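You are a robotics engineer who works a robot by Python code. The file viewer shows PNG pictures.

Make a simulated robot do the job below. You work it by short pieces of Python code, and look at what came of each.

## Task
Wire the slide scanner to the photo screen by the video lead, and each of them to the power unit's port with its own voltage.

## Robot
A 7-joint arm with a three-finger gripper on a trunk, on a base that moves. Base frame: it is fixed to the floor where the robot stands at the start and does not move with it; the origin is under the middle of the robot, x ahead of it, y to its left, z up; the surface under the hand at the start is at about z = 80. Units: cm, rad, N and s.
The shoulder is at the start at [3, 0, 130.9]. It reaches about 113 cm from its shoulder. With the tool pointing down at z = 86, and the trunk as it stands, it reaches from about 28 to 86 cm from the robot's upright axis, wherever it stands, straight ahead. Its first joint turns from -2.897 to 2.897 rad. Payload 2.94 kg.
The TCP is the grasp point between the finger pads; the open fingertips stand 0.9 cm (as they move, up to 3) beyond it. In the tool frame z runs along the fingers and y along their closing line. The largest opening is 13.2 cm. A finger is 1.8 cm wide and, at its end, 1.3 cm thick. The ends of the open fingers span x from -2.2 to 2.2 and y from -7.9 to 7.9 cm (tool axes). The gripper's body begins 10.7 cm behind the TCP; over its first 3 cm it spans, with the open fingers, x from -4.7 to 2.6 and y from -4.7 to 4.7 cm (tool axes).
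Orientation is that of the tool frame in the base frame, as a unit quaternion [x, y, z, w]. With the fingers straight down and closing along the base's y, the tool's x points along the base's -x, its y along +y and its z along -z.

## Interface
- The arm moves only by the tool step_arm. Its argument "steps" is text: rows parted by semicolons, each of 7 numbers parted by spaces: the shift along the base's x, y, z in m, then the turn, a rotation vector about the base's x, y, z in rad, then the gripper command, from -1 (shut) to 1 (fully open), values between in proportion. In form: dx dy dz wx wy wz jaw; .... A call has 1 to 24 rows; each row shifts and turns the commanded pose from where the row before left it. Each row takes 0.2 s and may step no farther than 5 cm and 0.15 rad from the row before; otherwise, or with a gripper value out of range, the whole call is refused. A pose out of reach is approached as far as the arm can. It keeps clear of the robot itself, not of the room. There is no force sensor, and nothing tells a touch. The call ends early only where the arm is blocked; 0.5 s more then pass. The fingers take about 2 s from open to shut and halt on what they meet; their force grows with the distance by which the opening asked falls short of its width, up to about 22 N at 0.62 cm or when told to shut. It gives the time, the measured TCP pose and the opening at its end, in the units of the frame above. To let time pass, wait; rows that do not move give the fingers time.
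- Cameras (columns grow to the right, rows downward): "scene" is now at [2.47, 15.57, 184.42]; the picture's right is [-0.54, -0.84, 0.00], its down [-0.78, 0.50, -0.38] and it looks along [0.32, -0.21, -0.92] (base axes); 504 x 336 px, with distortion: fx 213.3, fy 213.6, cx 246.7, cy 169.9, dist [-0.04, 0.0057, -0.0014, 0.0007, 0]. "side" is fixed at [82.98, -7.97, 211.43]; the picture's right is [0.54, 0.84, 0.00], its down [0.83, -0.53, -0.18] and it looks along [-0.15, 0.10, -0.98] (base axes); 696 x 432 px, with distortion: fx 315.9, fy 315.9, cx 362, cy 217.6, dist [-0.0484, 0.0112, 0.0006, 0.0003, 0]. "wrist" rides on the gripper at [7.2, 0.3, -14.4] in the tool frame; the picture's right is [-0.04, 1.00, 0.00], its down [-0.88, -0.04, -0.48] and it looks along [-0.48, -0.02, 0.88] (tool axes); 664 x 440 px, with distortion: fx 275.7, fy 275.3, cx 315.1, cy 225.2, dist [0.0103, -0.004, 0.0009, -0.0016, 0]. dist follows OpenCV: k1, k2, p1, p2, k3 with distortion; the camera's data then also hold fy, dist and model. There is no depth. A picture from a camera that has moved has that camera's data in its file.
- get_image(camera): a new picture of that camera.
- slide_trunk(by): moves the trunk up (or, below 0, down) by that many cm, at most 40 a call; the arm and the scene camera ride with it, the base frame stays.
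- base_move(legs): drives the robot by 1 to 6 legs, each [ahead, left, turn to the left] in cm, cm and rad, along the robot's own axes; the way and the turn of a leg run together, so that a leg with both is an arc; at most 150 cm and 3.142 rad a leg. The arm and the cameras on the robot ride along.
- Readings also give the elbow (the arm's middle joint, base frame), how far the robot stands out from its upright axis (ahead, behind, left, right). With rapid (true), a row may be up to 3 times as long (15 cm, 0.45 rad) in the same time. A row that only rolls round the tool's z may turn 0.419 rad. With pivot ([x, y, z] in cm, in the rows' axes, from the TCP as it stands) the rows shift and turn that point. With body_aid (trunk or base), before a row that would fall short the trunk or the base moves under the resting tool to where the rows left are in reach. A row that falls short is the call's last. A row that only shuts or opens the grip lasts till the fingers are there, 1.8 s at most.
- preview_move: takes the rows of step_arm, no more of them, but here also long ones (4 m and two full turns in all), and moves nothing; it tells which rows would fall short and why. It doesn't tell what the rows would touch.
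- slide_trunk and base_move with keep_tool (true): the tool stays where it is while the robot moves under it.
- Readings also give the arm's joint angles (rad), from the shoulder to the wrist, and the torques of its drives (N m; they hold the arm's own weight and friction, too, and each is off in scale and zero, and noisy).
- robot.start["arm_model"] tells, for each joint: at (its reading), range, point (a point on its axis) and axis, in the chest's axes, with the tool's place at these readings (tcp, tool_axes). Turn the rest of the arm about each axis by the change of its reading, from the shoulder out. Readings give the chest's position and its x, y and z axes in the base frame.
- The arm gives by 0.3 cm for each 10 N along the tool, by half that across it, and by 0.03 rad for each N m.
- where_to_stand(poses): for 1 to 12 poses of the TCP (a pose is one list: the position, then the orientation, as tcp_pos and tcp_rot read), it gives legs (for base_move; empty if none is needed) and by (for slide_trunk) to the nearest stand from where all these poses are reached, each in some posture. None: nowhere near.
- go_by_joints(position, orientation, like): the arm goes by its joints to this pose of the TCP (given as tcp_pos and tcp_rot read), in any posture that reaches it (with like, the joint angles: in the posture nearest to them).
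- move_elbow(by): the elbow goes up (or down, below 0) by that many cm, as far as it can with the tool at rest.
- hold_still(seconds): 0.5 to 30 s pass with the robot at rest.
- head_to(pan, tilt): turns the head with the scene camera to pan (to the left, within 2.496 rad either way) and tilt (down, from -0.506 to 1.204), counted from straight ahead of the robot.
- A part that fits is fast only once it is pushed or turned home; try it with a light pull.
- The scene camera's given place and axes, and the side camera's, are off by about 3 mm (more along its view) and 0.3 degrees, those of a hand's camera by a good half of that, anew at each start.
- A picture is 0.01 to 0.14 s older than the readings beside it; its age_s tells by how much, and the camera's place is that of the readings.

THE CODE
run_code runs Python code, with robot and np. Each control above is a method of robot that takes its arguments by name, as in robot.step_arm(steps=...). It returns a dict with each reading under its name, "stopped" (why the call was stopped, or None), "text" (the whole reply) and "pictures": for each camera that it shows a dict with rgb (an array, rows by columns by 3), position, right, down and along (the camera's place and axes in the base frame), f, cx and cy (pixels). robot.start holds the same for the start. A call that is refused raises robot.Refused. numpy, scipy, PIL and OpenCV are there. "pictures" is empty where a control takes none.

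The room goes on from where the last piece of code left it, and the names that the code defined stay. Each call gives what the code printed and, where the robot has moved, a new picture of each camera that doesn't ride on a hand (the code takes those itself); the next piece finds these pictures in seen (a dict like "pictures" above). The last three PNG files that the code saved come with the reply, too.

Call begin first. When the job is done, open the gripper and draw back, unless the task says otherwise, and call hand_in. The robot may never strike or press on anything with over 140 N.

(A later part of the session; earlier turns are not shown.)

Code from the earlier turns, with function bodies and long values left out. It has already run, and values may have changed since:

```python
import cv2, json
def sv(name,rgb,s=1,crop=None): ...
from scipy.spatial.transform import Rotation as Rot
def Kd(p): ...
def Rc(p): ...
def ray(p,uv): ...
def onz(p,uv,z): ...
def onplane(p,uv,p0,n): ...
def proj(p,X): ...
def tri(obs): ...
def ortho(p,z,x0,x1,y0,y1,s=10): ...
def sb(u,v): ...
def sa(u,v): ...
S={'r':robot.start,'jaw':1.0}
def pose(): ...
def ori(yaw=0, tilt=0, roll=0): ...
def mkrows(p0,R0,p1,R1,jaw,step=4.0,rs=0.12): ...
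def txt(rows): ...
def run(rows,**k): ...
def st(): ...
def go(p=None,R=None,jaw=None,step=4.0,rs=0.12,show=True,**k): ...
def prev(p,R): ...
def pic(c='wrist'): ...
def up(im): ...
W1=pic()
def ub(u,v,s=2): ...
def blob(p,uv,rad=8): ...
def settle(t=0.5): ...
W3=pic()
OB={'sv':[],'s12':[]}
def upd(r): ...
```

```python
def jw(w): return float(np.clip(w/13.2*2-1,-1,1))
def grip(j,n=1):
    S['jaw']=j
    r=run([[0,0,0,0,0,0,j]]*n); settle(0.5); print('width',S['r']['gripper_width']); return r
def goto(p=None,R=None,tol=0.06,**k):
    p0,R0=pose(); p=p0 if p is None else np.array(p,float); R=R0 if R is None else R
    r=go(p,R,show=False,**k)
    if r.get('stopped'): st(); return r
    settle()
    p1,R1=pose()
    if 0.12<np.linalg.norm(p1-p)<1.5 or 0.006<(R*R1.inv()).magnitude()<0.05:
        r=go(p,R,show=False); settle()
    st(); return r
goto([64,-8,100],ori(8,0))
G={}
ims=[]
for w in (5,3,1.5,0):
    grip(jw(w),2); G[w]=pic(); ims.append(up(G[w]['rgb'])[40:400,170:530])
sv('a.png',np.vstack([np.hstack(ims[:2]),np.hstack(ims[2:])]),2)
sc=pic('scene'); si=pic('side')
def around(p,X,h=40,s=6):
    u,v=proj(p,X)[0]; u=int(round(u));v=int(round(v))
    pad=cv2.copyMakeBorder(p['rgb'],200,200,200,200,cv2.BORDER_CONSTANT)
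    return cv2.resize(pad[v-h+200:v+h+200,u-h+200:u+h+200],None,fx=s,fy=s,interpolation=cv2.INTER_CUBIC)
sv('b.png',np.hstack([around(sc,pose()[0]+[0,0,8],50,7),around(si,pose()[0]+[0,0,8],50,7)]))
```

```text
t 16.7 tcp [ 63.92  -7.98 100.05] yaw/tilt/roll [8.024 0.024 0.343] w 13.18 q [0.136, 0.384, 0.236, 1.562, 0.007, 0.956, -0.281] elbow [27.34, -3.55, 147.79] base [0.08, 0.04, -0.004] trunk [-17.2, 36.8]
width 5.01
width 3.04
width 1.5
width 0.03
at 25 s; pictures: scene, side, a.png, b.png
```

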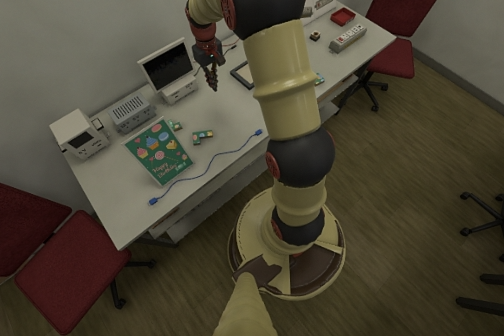

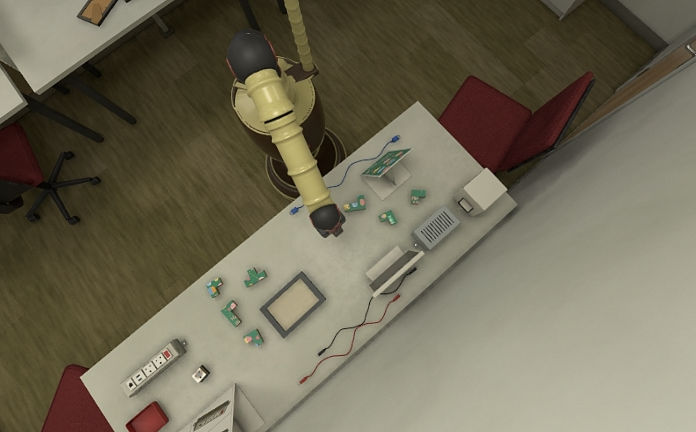

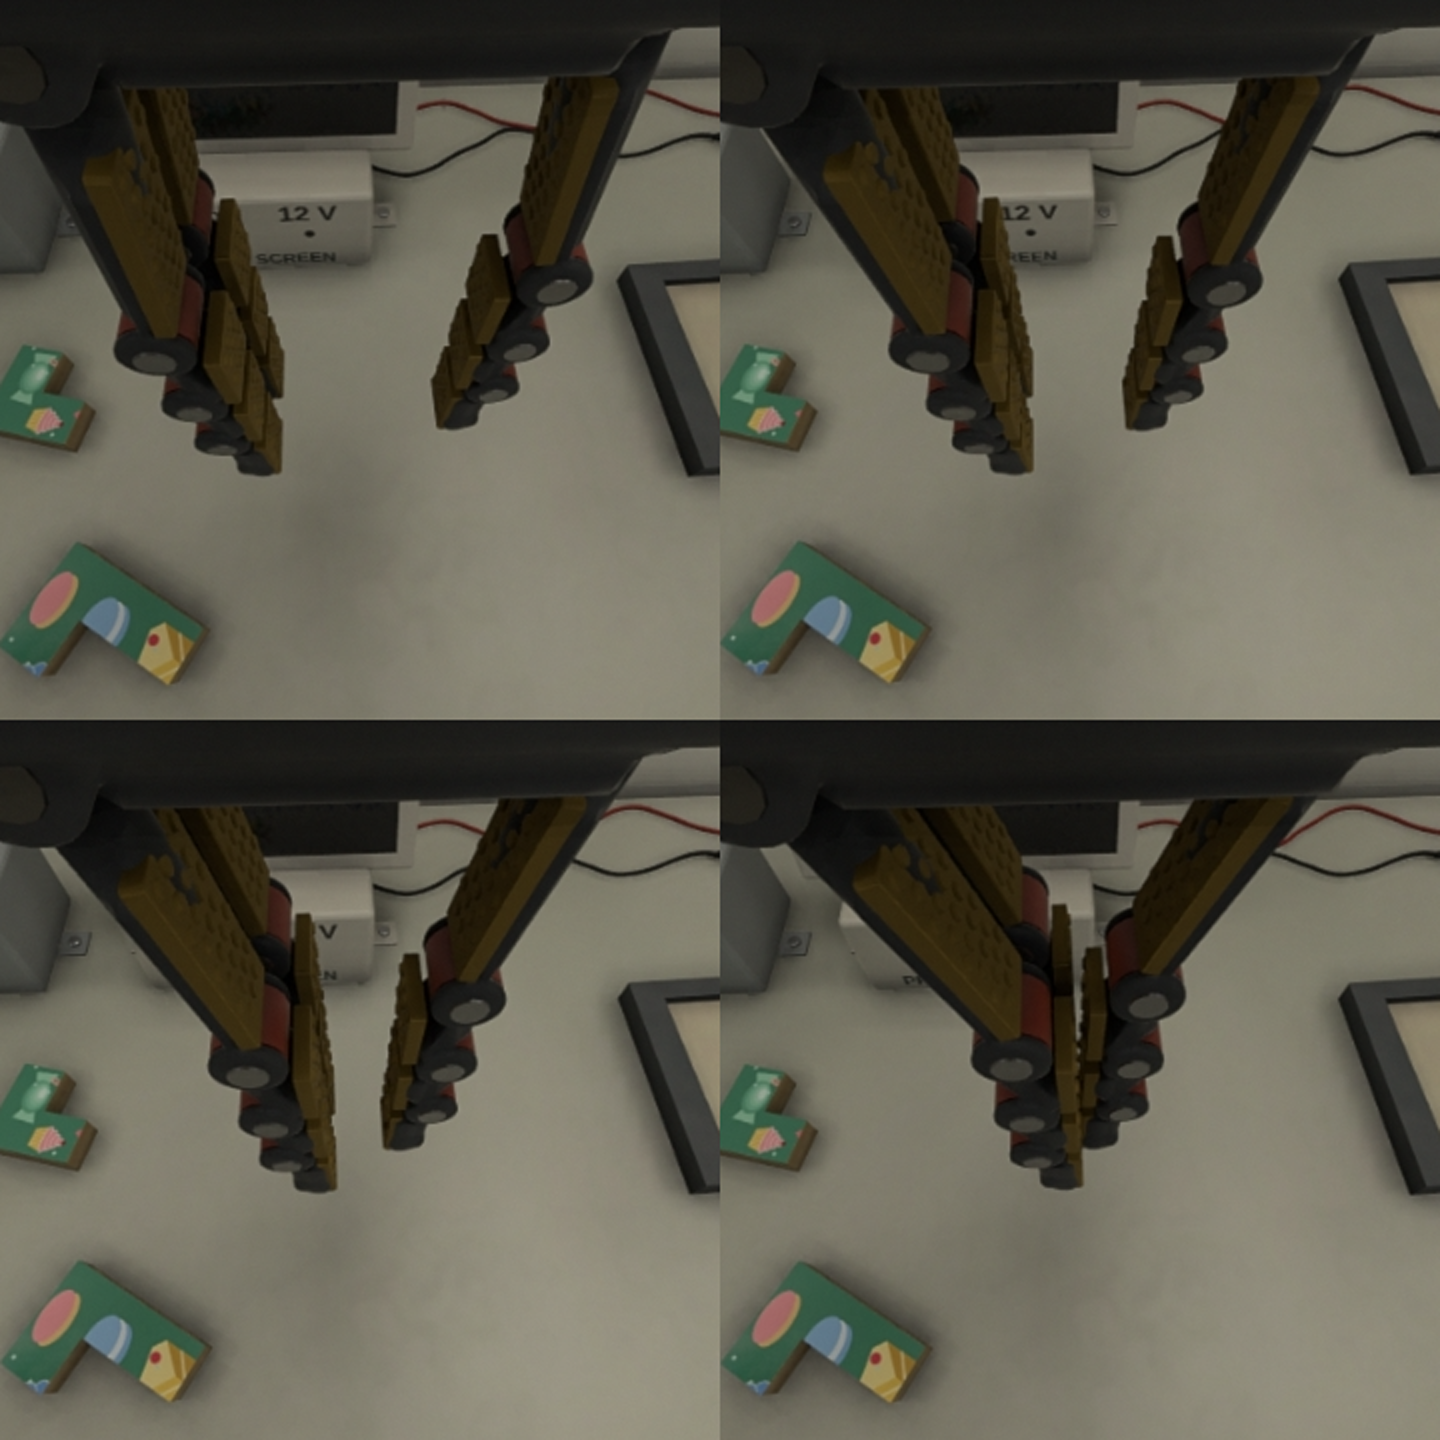

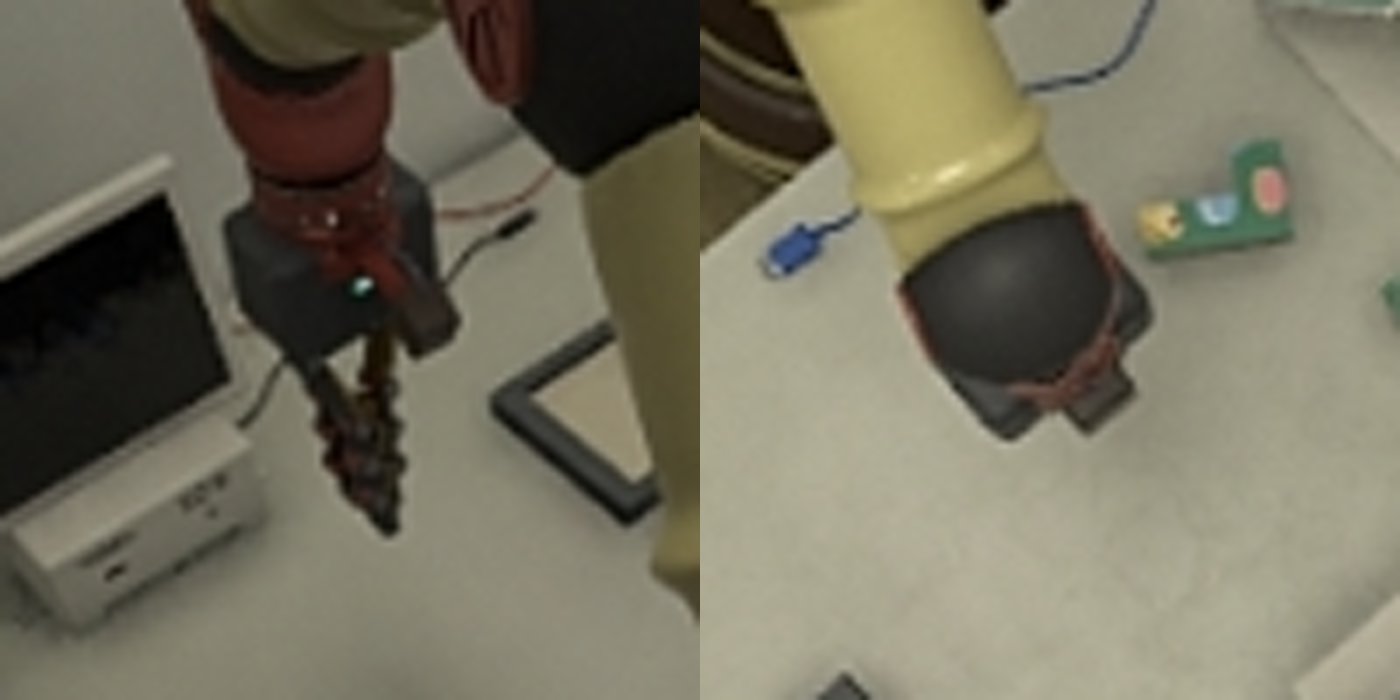

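```python
def intool(p):
    t,R=p['tcp']; q=dict(p); Ri=R.inv()
    q['position']=Ri.apply(p['position']-t)
    for k in ('right','down','along'): q[k]=Ri.apply(p[k])
    return q
for w,(ox,oy),a,b in [(5,(0,0),(281,473),(436,429)),(3,(720,0),(1032,472),(1127,430)),(1.5,(0,720),(336,1190),(384,1149)),(0,(720,720),(1082,1187),(1084,1147))]:
    q=intool(G[w]); f=lambda c:ub(c[0]-ox+340,c[1]-oy+80)
    print(w,onplane(q,f(a),[2.2,0,0],np.array([1,0,0])),onplane(q,f(b),[0.9,0,0],np.array([1,0,0])))
print(q['position'],q['right'],q['down'],q['along'])
grip(1,2)
VW=[W1,W3]
for p_,R_ in [([70,-2,92],ori(8,10)),([69,4,92],ori(45,15)),([72,-8,90],ori(35,20))]:
    goto(p_,R_); VW.append(pic())
sv('a.png',up(VW[3]['rgb']),2); sv('b.png',up(VW[4]['rgb']),2)
```

```text
5 [2.2   2.553 3.341] [ 0.9   -2.638  3.369]
3 [2.2   1.796 3.156] [ 0.9   -1.395  3.162]
1.5 [2.2   1.029 3.009] [ 0.9   -0.599  2.95 ]
0 [2.2   0.053 2.818] [ 0.9   -0.075  2.708]
[  7.209   0.468 -14.41 ] [-0.043  0.999  0.001] [-0.879 -0.037 -0.476] [-0.476 -0.021  0.879]
width 13.18
t 30.0 tcp [69.9  -2.17 91.98] yaw/tilt/roll [ 7.931  9.996 -0.118] w 13.18 q [0.045, 0.468, 0.314, 1.541, 0.051, 0.646, -0.222] elbow [31.79, -1.36, 143.95] base [0.08, 0.04, -0.004] trunk [-17.2, 36.8]
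t 33.6 tcp [69.11  3.95 91.95] yaw/tilt/roll [45.227 14.988  0.108] w 13.18 q [0.019, 0.433, 0.363, 1.552, 0.332, 0.634, -1.063] elbow [31.41, -0.47, 144.07] base [0.08, 0.04, -0.004] trunk [-17.2, 36.8]
t 36.9 tcp [72.11 -7.93 89.85] yaw/tilt/roll [34.968 20.006 -0.143] w 13.18 q [0.213, 0.487, 0.391, 1.482, 0.473, 0.583, -1.196] elbow [32.85, -6.27, 141.9] base [0.08, 0.04, -0.004] trunk [-17.2, 36.8]
at 37 s; pictures: scene, side, a.png, b.png
```

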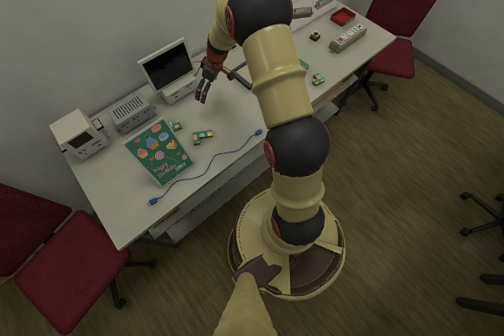

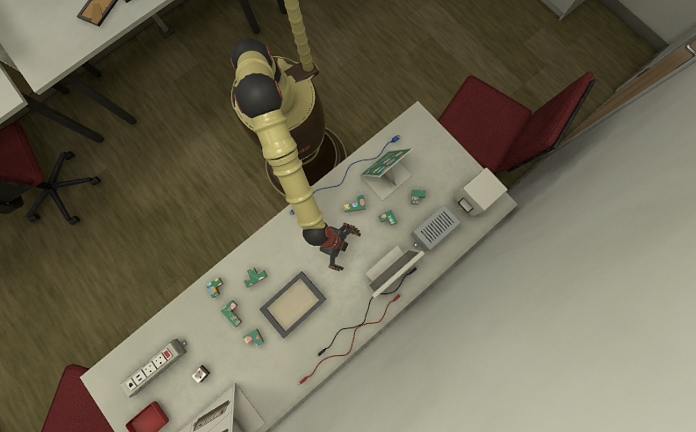

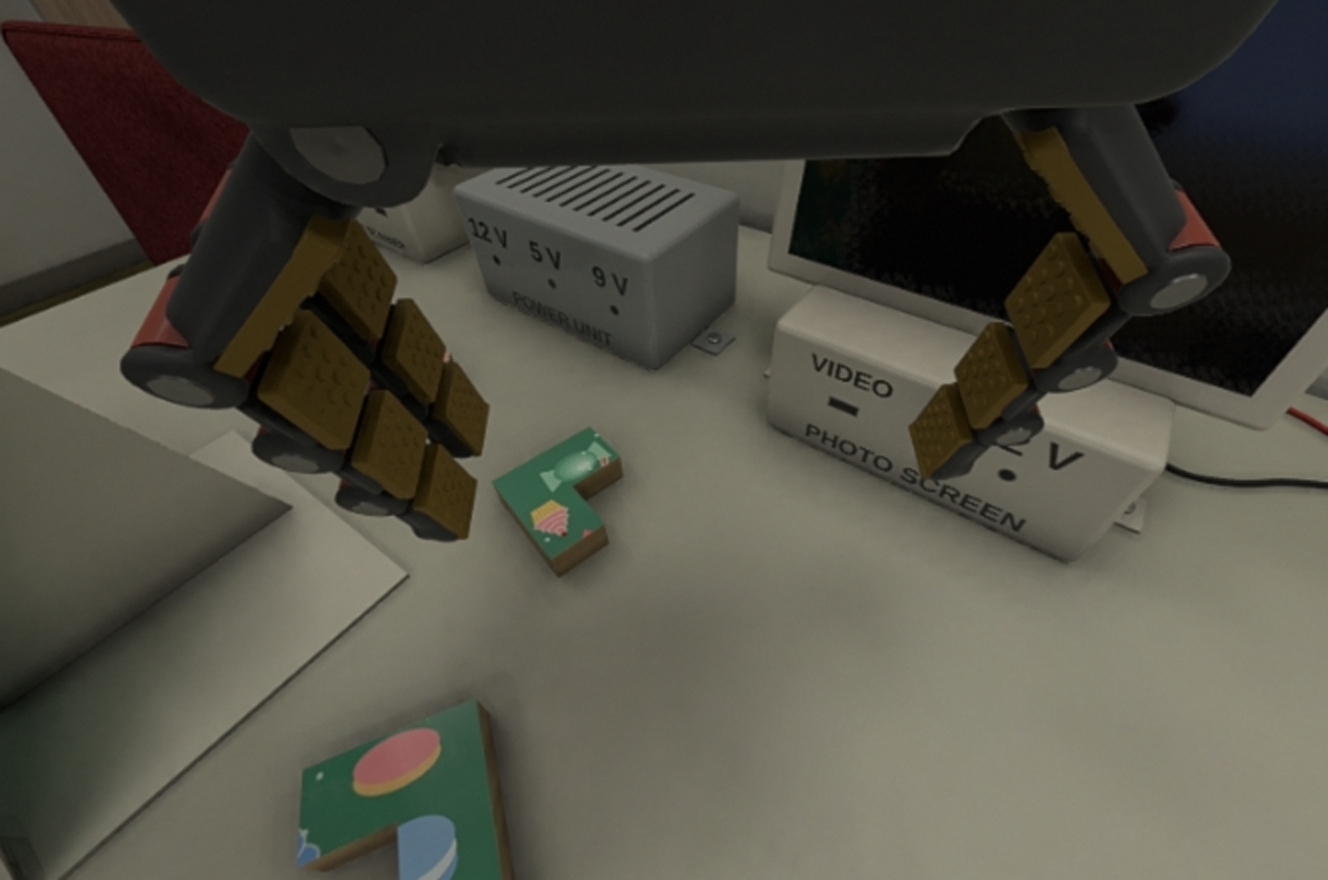

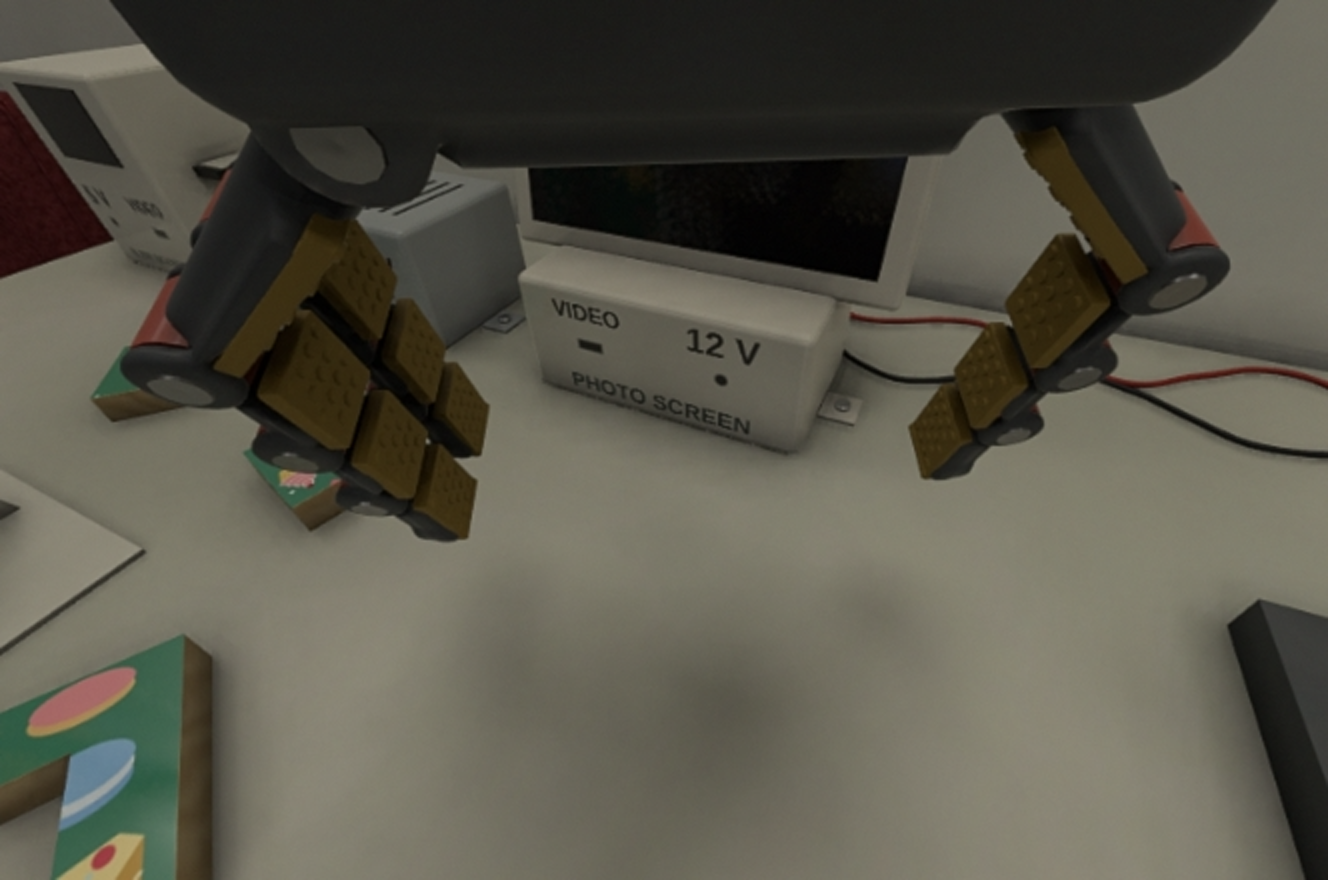

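```python
for W in VW+[G[5]]:
    q=intool(W); print(q['position'],q['right'],q['along'])
goto([64,-4,114],ori(0,0))
upd(robot.base_move(legs=[[3,21,0]])); st()
upd(robot.base_move(legs=[[0,0,0.14]])); st()
upd(robot.head_to(pan=-0.15,tilt=0.9))
VW2=[pic()]
sv('a.png',up(VW2[0]['rgb']),2)
```

```text
[  7.155   0.369 -14.411] [-0.043  0.999 -0.003] [-0.474 -0.018  0.88 ]
[  7.42    0.379 -14.372] [-0.043  0.999  0.002] [-0.474 -0.022  0.88 ]
[  7.105   0.359 -14.464] [-0.044  0.999 -0.002] [-0.473 -0.019  0.881]
[  7.199   0.404 -14.225] [-0.043  0.999 -0.002] [-0.476 -0.019  0.879]
[  7.237   0.434 -14.491] [-0.045  0.999 -0.001] [-0.475 -0.02   0.88 ]
[  7.209   0.393 -14.31 ] [-0.043  0.999  0.004] [-0.474 -0.024  0.88 ]
t 41.3 tcp [ 64.03  -4.08 113.77] yaw/tilt/roll [-0.115 -0.115  0.229] w 13.18 q [0.072, 0.3, 0.155, 1.45, 0.003, 1.232, -0.07] elbow [23.23, -1.45, 150.52] base [0.08, 0.04, -0.004] trunk [-17.2, 36.8]
t 43.4 tcp [ 67.05  17.43 113.87] yaw/tilt/roll [-0.    -0.229  0.115] w 13.18 q [0.072, 0.3, 0.155, 1.45, 0.003, 1.234, -0.07] elbow [26.25, 19.83, 150.7] base [2.93, 21.46, 0.002] trunk [-17.5, 36.5]
t 44.6 tcp [ 66.94  26.35 113.99] yaw/tilt/roll [ 8.261 -0.212  0.245] w 13.18 q [0.072, 0.3, 0.155, 1.45, 0.003, 1.234, -0.07] elbow [26.07, 23.23, 150.33] base [3.14, 21.61, 0.153] trunk [-17.5, 36.5]
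at 46 s; pictures: scene, side, a.png
```

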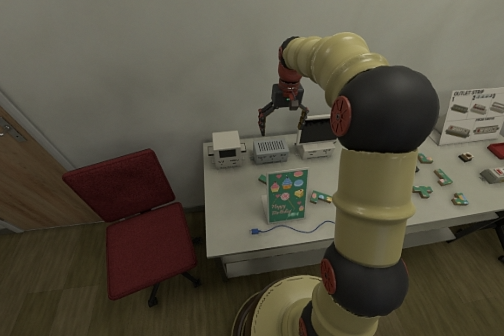

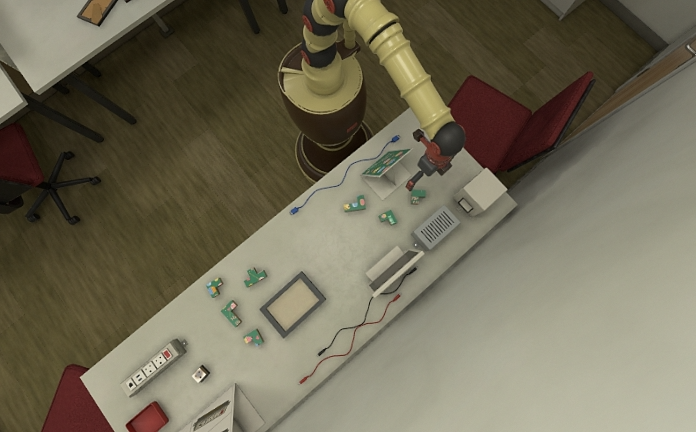

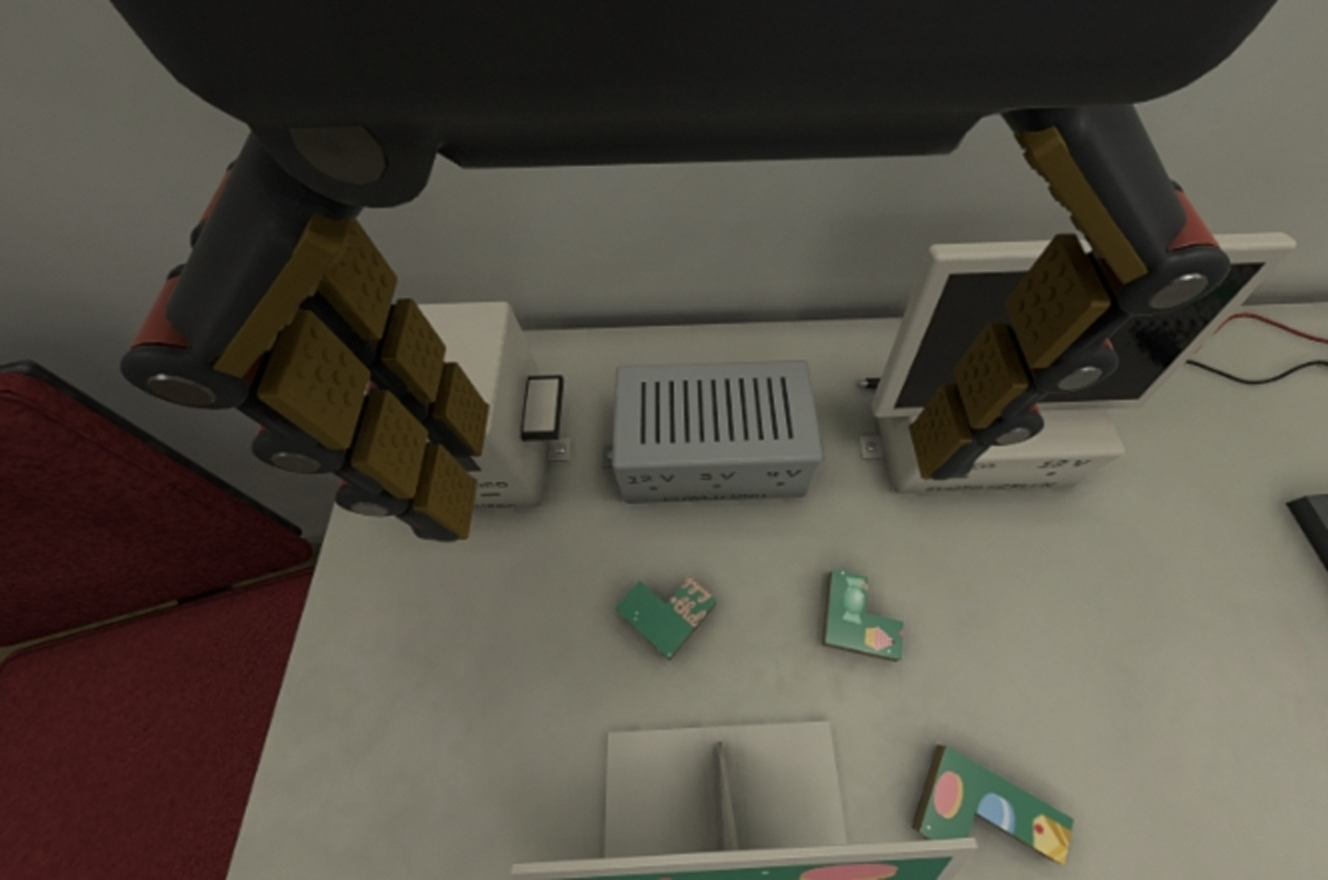

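```python
for p_,R_ in [([72,26,104],ori(8,0)),([72,26,90],ori(8,3)),([71,37,92],ori(0,5)),([67,48,98],ori(8,10)),([65,48,88],ori(8,15)),([67,44,90],ori(-20,12))]:
    goto(p_,R_); VW2.append(pic())
sv('a.png',up(VW2[2]['rgb']),2); sv('b.png',up(VW2[5]['rgb']),2); sv('c.png',up(VW2[6]['rgb']),2)
```

```text
t 49.9 tcp [ 71.88  25.92 104.24] yaw/tilt/roll [ 7.909  0.205 -0.359] w 13.18 q [0.082, 0.445, 0.211, 1.388, -0.003, 1.091, -0.072] elbow [32.48, 23.46, 146.46] base [3.14, 21.61, 0.151] trunk [-17.5, 36.5]
t 53.4 tcp [72.03 26.18 89.92] yaw/tilt/roll [ 8.144  3.095 -0.105] w 13.18 q [0.082, 0.52, 0.34, 1.449, 0.005, 0.771, -0.084] elbow [36.92, 23.6, 141.89] base [3.14, 21.61, 0.151] trunk [-17.5, 36.5]
t 56.6 tcp [71.1  36.82 91.95] yaw/tilt/roll [-0.348  4.701 -0.1  ] w 13.18 q [-0.091, 0.492, 0.337, 1.45, -0.031, 0.775, 0.264] elbow [35.06, 28.75, 142.76] base [3.14, 21.61, 0.151] trunk [-17.5, 36.5]
t 59.7 tcp [66.88 48.   97.94] yaw/tilt/roll [ 8.169 10.002 -0.024] w 13.18 q [-0.281, 0.372, 0.332, 1.513, -0.072, 0.754, 0.332] elbow [29.49, 32.23, 146.33] base [3.14, 21.61, 0.151] trunk [-17.5, 36.5]
t 63.1 tcp [65.13 48.07 88.17] yaw/tilt/roll [ 8.077 15.194 -0.152] w 13.18 q [-0.307, 0.386, 0.464, 1.602, -0.195, 0.442, 0.478] elbow [31.21, 33.92, 143.6] base [3.14, 21.61, 0.151] trunk [-17.5, 36.5]
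t 65.9 tcp [66.97 44.05 90.09] yaw/tilt/roll [-20.162  12.138  -0.058] w 13.18 q [-0.265, 0.407, 0.44, 1.524, -0.251, 0.625, 0.953] elbow [32.19, 33.14, 143.16] base [3.14, 21.61, 0.151] trunk [-17.5, 36.5]
at 66 s; pictures: scene, side, a.png, b.png, c.png
```

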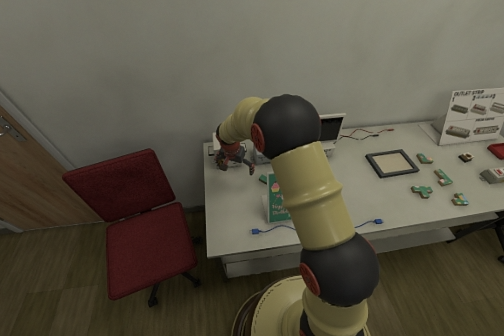

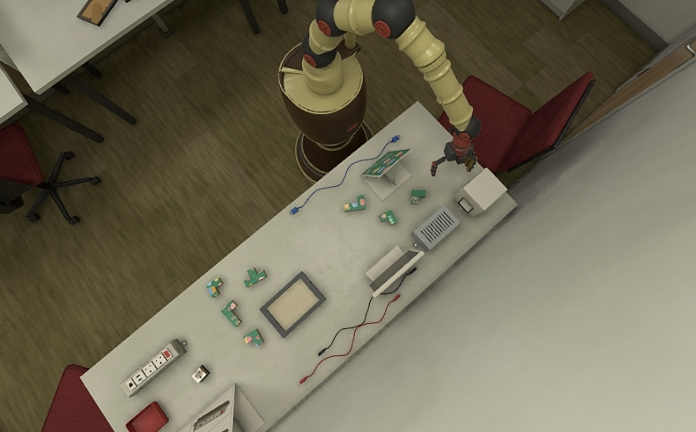

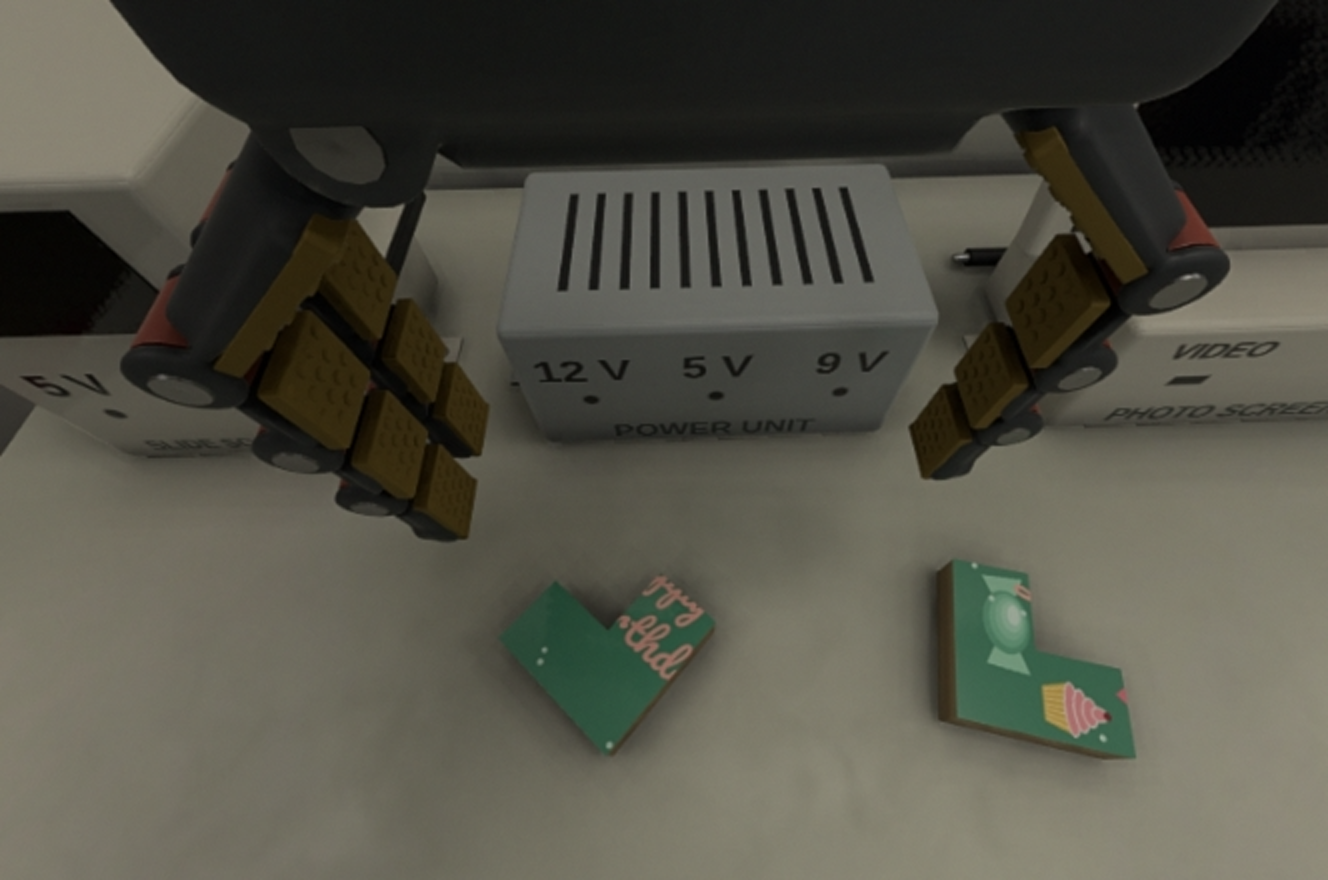

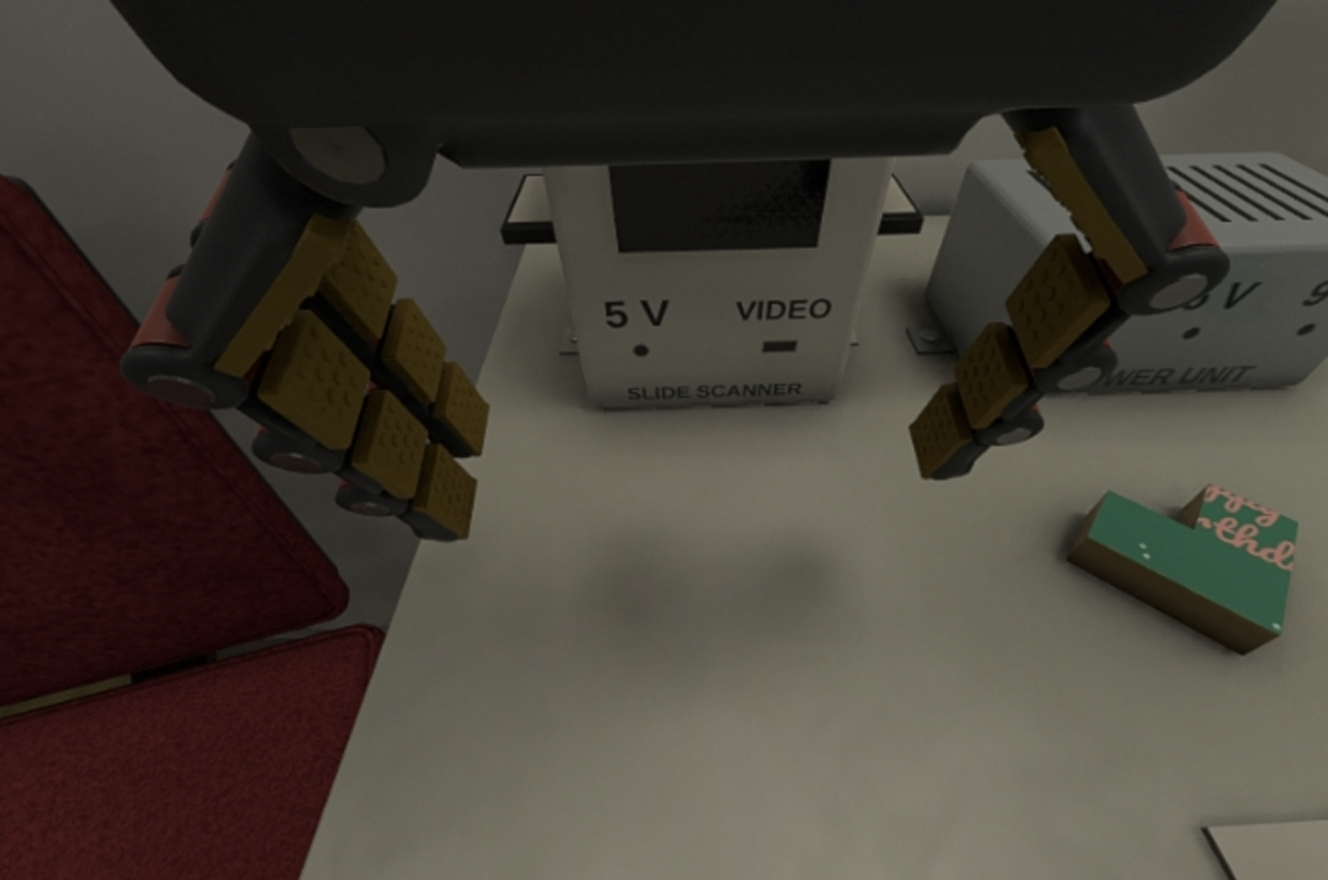

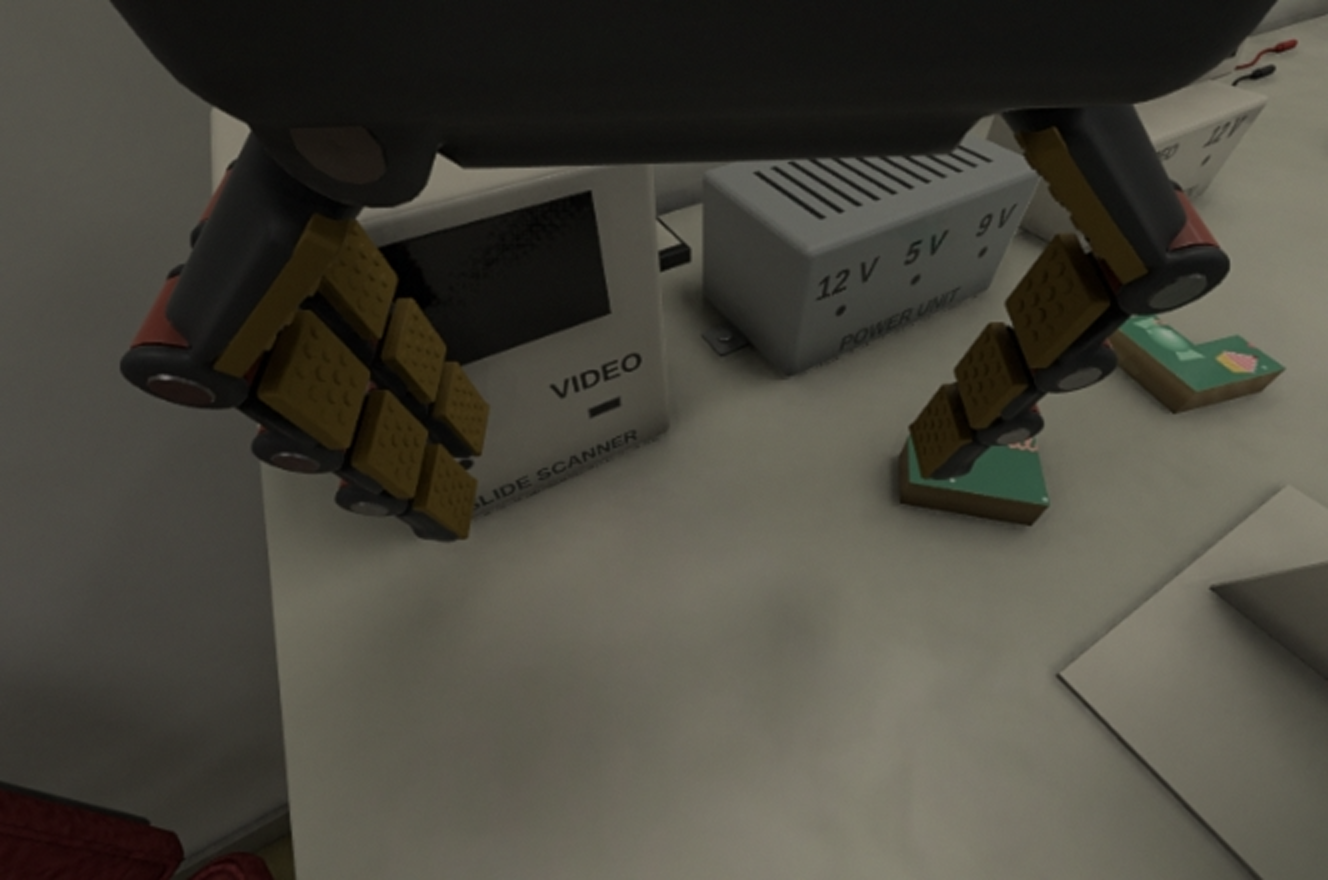

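```python
PT={'sv':tri(OB['sv'])[0],'s12':tri(OB['s12'])[0]}
PT['p12']=tri([(VW2[2],ub(591,400)),(VW2[6],ub(840,311))])[0]
PT['p5']=tri([(VW2[2],ub(716,396)),(VW2[6],ub(915,280))])[0]
PT['p9']=tri([(VW2[2],ub(840,392)),(VW2[6],ub(982,253))])[0]
PT['c5']=tri([(VW2[2],ub(115,414)),(VW2[5],ub(641,350))])[0]
PT['cv']=tri([(VW2[6],ub(604,407)),(VW2[5],ub(779,346))])[0]
print(PT)
MK=np.zeros((880,1328),np.uint8)
cv2.fillPoly(MK,[np.array([(100,0),(240,130),(110,350),(140,410),(250,480),(335,520),(440,555),(490,545),(500,400),(410,260),(370,220),(440,190),(980,160),(1040,225),(990,310),(895,430),(920,492),(1050,445),(1130,375),(1240,290),(1150,110),(1290,0)])],1)
MK=cv2.dilate(MK,np.ones((15,15)))[::2,::2][::-1,::-1]
ALL=VW+VW2
OBS=[];tiles=[]
for i,W in enumerate(ALL):
    for k,X in PT.items():
        if (X-W['position'])@W['along']<5: continue
        uv=proj(W,X)[0]
        if not(20<uv[0]<644 and 12<uv[1]<425) or MK[int(uv[1]),int(uv[0])]: continue
        if np.linalg.norm(X-W['position'])>45: continue
        try: c,ar=blob(W,uv,6)
        except Exception as e: continue
        if np.linalg.norm(c-uv)<3.5: OBS.append((i,k,c))
        print(i,k,uv,c-uv,round(ar,1))
for k in PT: print(k,tri([(ALL[i],c) for i,kk,c in OBS if kk==k]))
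```

```text
{'sv': array([81.164,  5.214, 83.827]), 's12': array([82.302, -2.746, 83.804]), 'p12': array([77.356, 31.436, 83.782]), 'p5': array([78.133, 25.941, 83.771]), 'p9': array([78.928, 20.435, 83.705]), 'c5': array([74.502, 51.809, 83.883]), 'cv': array([75.246, 45.4  , 84.025])}
1 sv [373.135 255.119] [ 0.172 -0.06 ] 96.5
1 s12 [286.839 258.1  ] [0.038 0.005] 38.8
2 sv [371.759 259.281] [-0.493  0.086] 60.2
2 s12 [297.866 261.953] [-0.338 -0.099] 22.7
2 p12 [622.369 249.446] [0.277 1.881] 25.2
3 sv [242.168 235.793] [-0.289  0.365] 66.1
3 s12 [160.009 201.333] [-0.022  0.532] 38.4
3 p12 [416.173 308.347] [-1.041  1.069] 12.5
3 p5 [388.1   296.352] [-0.643  1.215] 13.4
3 p9 [356.239 282.519] [0.078 1.842] 14.8
4 sv [367.969 266.477] [ 0.286 -0.104] 50.9
4 s12 [302.343 249.507] [ 0.634 -0.122] 26.7
6 sv [156.452 197.609] [-1.074 -1.099] 27.0
6 p12 [352.328 188.529] [-0.198  0.24 ] 12.1
6 p5 [310.905 190.255] [0.055 0.028] 12.8
6 p9 [269.729 191.933] [0.25  0.078] 11.8
7 sv [ 72.071 250.362] [-2.19  -1.138] 67.5
7 p12 [367.723 239.112] [0.148 0.508] 26.0
7 p5 [305.223 241.1  ] [0.186 0.493] 26.2
7 p9 [243.191 242.916] [0.299 0.631] 27.1
7 c5 [605.919 232.466] [-0.213  0.021] 32.7
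8 p12 [261.923 230.901] [-0.972  0.818] 22.0
8 cv [411.572 206.969] [-1.736  1.128] 62.3
9 p5 [117.539 206.656] [-1.029 -0.224] 17.6
9 p9 [ 70.97  208.209] [-1.262 -0.141] 17.8
9 c5 [340.001 199.171] [-1.326 -0.629] 17.5
9 cv [284.417 200.725] [-1.4  -0.16] 41.1
10 c5 [342.673 264.034] [0.304 0.162] 34.4
10 cv [273.441 266.302] [ 0.26  -0.081] 85.5
11 p12 [243.31  283.847] [-0.167  0.271] 18.3
11 p5 [205.814 299.349] [-0.093  0.178] 16.7
11 p9 [172.391 312.955] [-0.199  0.34 ] 15.6
11 cv [361.526 235.6  ] [-0.474  0.146] 74.0
sv (array([81.018,  5.142, 83.932]), [0.038, 0.052, 0.076, 0.025, 0.05, 0.043])
s12 (array([82.22 , -2.746, 83.872]), [0.019, 0.038, 0.055, 0.036])
p12 (array([77.414, 31.397, 83.872]), [0.099, 0.117, 0.051, 0.069, 0.053, 0.084])
p5 (array([78.136, 25.929, 83.846]), [0.135, 0.033, 0.031, 0.087, 0.049])
p9 (array([78.885, 20.478, 83.857]), [0.126, 0.015, 0.017, 0.087, 0.062])
c5 (array([74.449, 51.73 , 83.925]), [0.032, 0.098, 0.096])
cv (array([75.41 , 45.32 , 83.862]), [0.037, 0.107, 0.091, 0.014])
at 66 s; pictures: none, as the robot has not moved
```

```python
from scipy.optimize import least_squares
CT=np.mean([intool(W)['position'] for W in ALL],0); CR=Rot.from_matrix([Rc(intool(W)) for W in ALL]).mean()
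print(CT,np.std([intool(W)['position'] for W in ALL],0),np.std([(Rot.from_matrix(Rc(intool(W)))*CR.inv()).as_rotvec() for W in ALL],0))
def fix(W,he,mix=0.0):
    R=Rot.from_matrix(Rc(W)); t=np.array(W['position'],float)
    if mix:
        t2=W['tcp'][0]+W['tcp'][1].apply(CT); R2=W['tcp'][1]*CR
        t=t+(t2-t)*mix; R=Rot.from_rotvec((R2*R.inv()).as_rotvec()*mix)*R
    q=dict(W); q['position']=t+R.apply(he[:3]); M=(R*Rot.from_rotvec(he[3:6])).as_matrix()
    q['right'],q['down'],q['along']=M.T; return q
keys=list(PT)
def ba(mix,OBS,ALL,keys,PT):
    def f(x):
        F=[fix(W,x[:6],mix) for W in ALL]
        r=[(proj(F[i],x[6+3*keys.index(k):9+3*keys.index(k)])[0]-c)/0.3 for i,k,c in OBS]
        return np.concatenate(r+[x[:3]/0.18,x[3:6]/0.003])
    s=least_squares(f,np.concatenate([np.zeros(6)]+[PT[k] for k in keys]))
    C=np.linalg.inv(s.jac.T@s.jac)
    print('mix',mix,'rms px',np.sqrt(np.mean(s.fun[:-6]**2))*0.3,'he',s.x[:3],s.x[3:6]*1000,'sd',np.sqrt(np.diag(C))[:6]*[1,1,1,1e3,1e3,1e3])
    return s
for m in (1,0.5,0): s=ba(m,OBS,ALL,keys,PT)
for j,k in enumerate(keys): print(k,s.x[6+3*j:9+3*j])
print((s.fun[:-6]*0.3).reshape(-1,2).T)
```

```text
[  7.222   0.385 -14.382] [0.086 0.045 0.08 ] [0.002 0.001 0.001]
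mix 1 rms px 0.6185564747732053 he [ 0.001  0.229 -0.11 ] [ 1.228  4.443 -2.593] sd [0.041 0.063 0.059 1.147 0.814 0.525]
mix 0.5 rms px 0.3838982755823586 he [ 0.03   0.14  -0.073] [-0.358  3.476 -2.244] sd [0.041 0.063 0.059 1.15  0.815 0.525]
mix 0 rms px 0.3220771057909817 he [ 0.056  0.053 -0.042] [-1.978  2.531 -1.898] sd [0.041 0.063 0.059 1.153 0.817 0.525]
sv [81.085  5.313 84.002]
s12 [82.213 -2.603 83.991]
p12 [77.398 31.544 84.033]
p5 [78.168 26.095 83.984]
p9 [78.937 20.651 83.984]
c5 [74.47 51.88 84.03]
cv [75.492 45.45  83.944]
[[-0.126  0.123  0.419  0.364 -0.19   0.031 -0.084  0.194  0.038 -0.06  -0.327 -0.309 -0.102  0.073 -0.003  0.026  0.077 -0.057  0.098  0.184  0.079  0.497
   0.123  0.217  0.199  0.902  0.705 -0.809 -0.947 -0.455 -0.388 -0.457  0.187]
 [ 0.23   0.106 -0.387 -0.274 -0.466 -0.305 -0.415 -0.026 -0.264 -0.287  0.335  0.446 -0.13  -0.022 -0.023 -0.113  0.099  0.515  0.15   0.158  0.028 -0.23
  -0.148  0.213  0.226  0.223  0.527 -0.23  -0.211  0.345 -0.026  0.048 -0.155]]
at 66 s; pictures: none, as the robot has not moved
```

```python
HE=s.x[:6].copy()
for j,k in enumerate(keys): PT[k]=s.x[6+3*j:9+3*j].copy()
def wp():
    W=pic(); F=fix(W,HE)
    R=Rot.from_matrix(Rc(W))*CR.inv(); F['tcp0']=W['tcp']; F['tcp']=(W['position']-R.apply(CT),R); F['w']=S['r']['gripper_width']; return F
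go([68,45,114],ori(8,0))
go([55,-8,114],ori(-40,0))
goto([45,-14,100],ori(-88,0))
B1=wp()
goto([45,-16,88],ori(-88,0))
B2=wp()
sv('a.png',up(B1['rgb']),2); sv('b.png',up(B2['rgb']),2)
```

```text
t 67.7 tcp [ 68.33  45.08 114.08] yaw/tilt/roll [ 8.024 -0.327  0.253] w 13.18 q [-0.211, 0.419, 0.166, 1.248, 0.009, 1.309, 0.213] elbow [29.31, 30.4, 147.94] base [3.14, 21.61, 0.151] trunk [-17.5, 36.5]
t 71.1 tcp [ 54.79  -8.4  113.76] yaw/tilt/roll [-39.731  -0.009   0.362] w 13.18 q [0.703, 0.166, 0.258, 1.515, 0.009, 1.199, 0.133] elbow [20.29, 12.94, 151.98] base [3.14, 21.61, 0.151] trunk [-17.5, 36.5]
t 75.7 tcp [ 45.03 -14.26  99.89] yaw/tilt/roll [-87.731  -0.241   0.086] w 13.18 q [0.892, 0.138, 0.419, 1.716, 0.007, 0.866, 0.78] elbow [19.74, 9.06, 150.64] base [3.14, 21.61, 0.151] trunk [-18.0, 36.0]
t 79.8 tcp [ 44.89 -15.92  87.89] yaw/tilt/roll [-88.217  -0.082  -0.08 ] w 13.18 q [0.916, 0.281, 0.513, 1.684, -0.002, 0.661, 0.771] elbow [24.26, 4.3, 145.08] base [3.14, 21.61, 0.151] trunk [-17.2, 36.8]
at 80 s; pictures: scene, side, a.png, b.png
```

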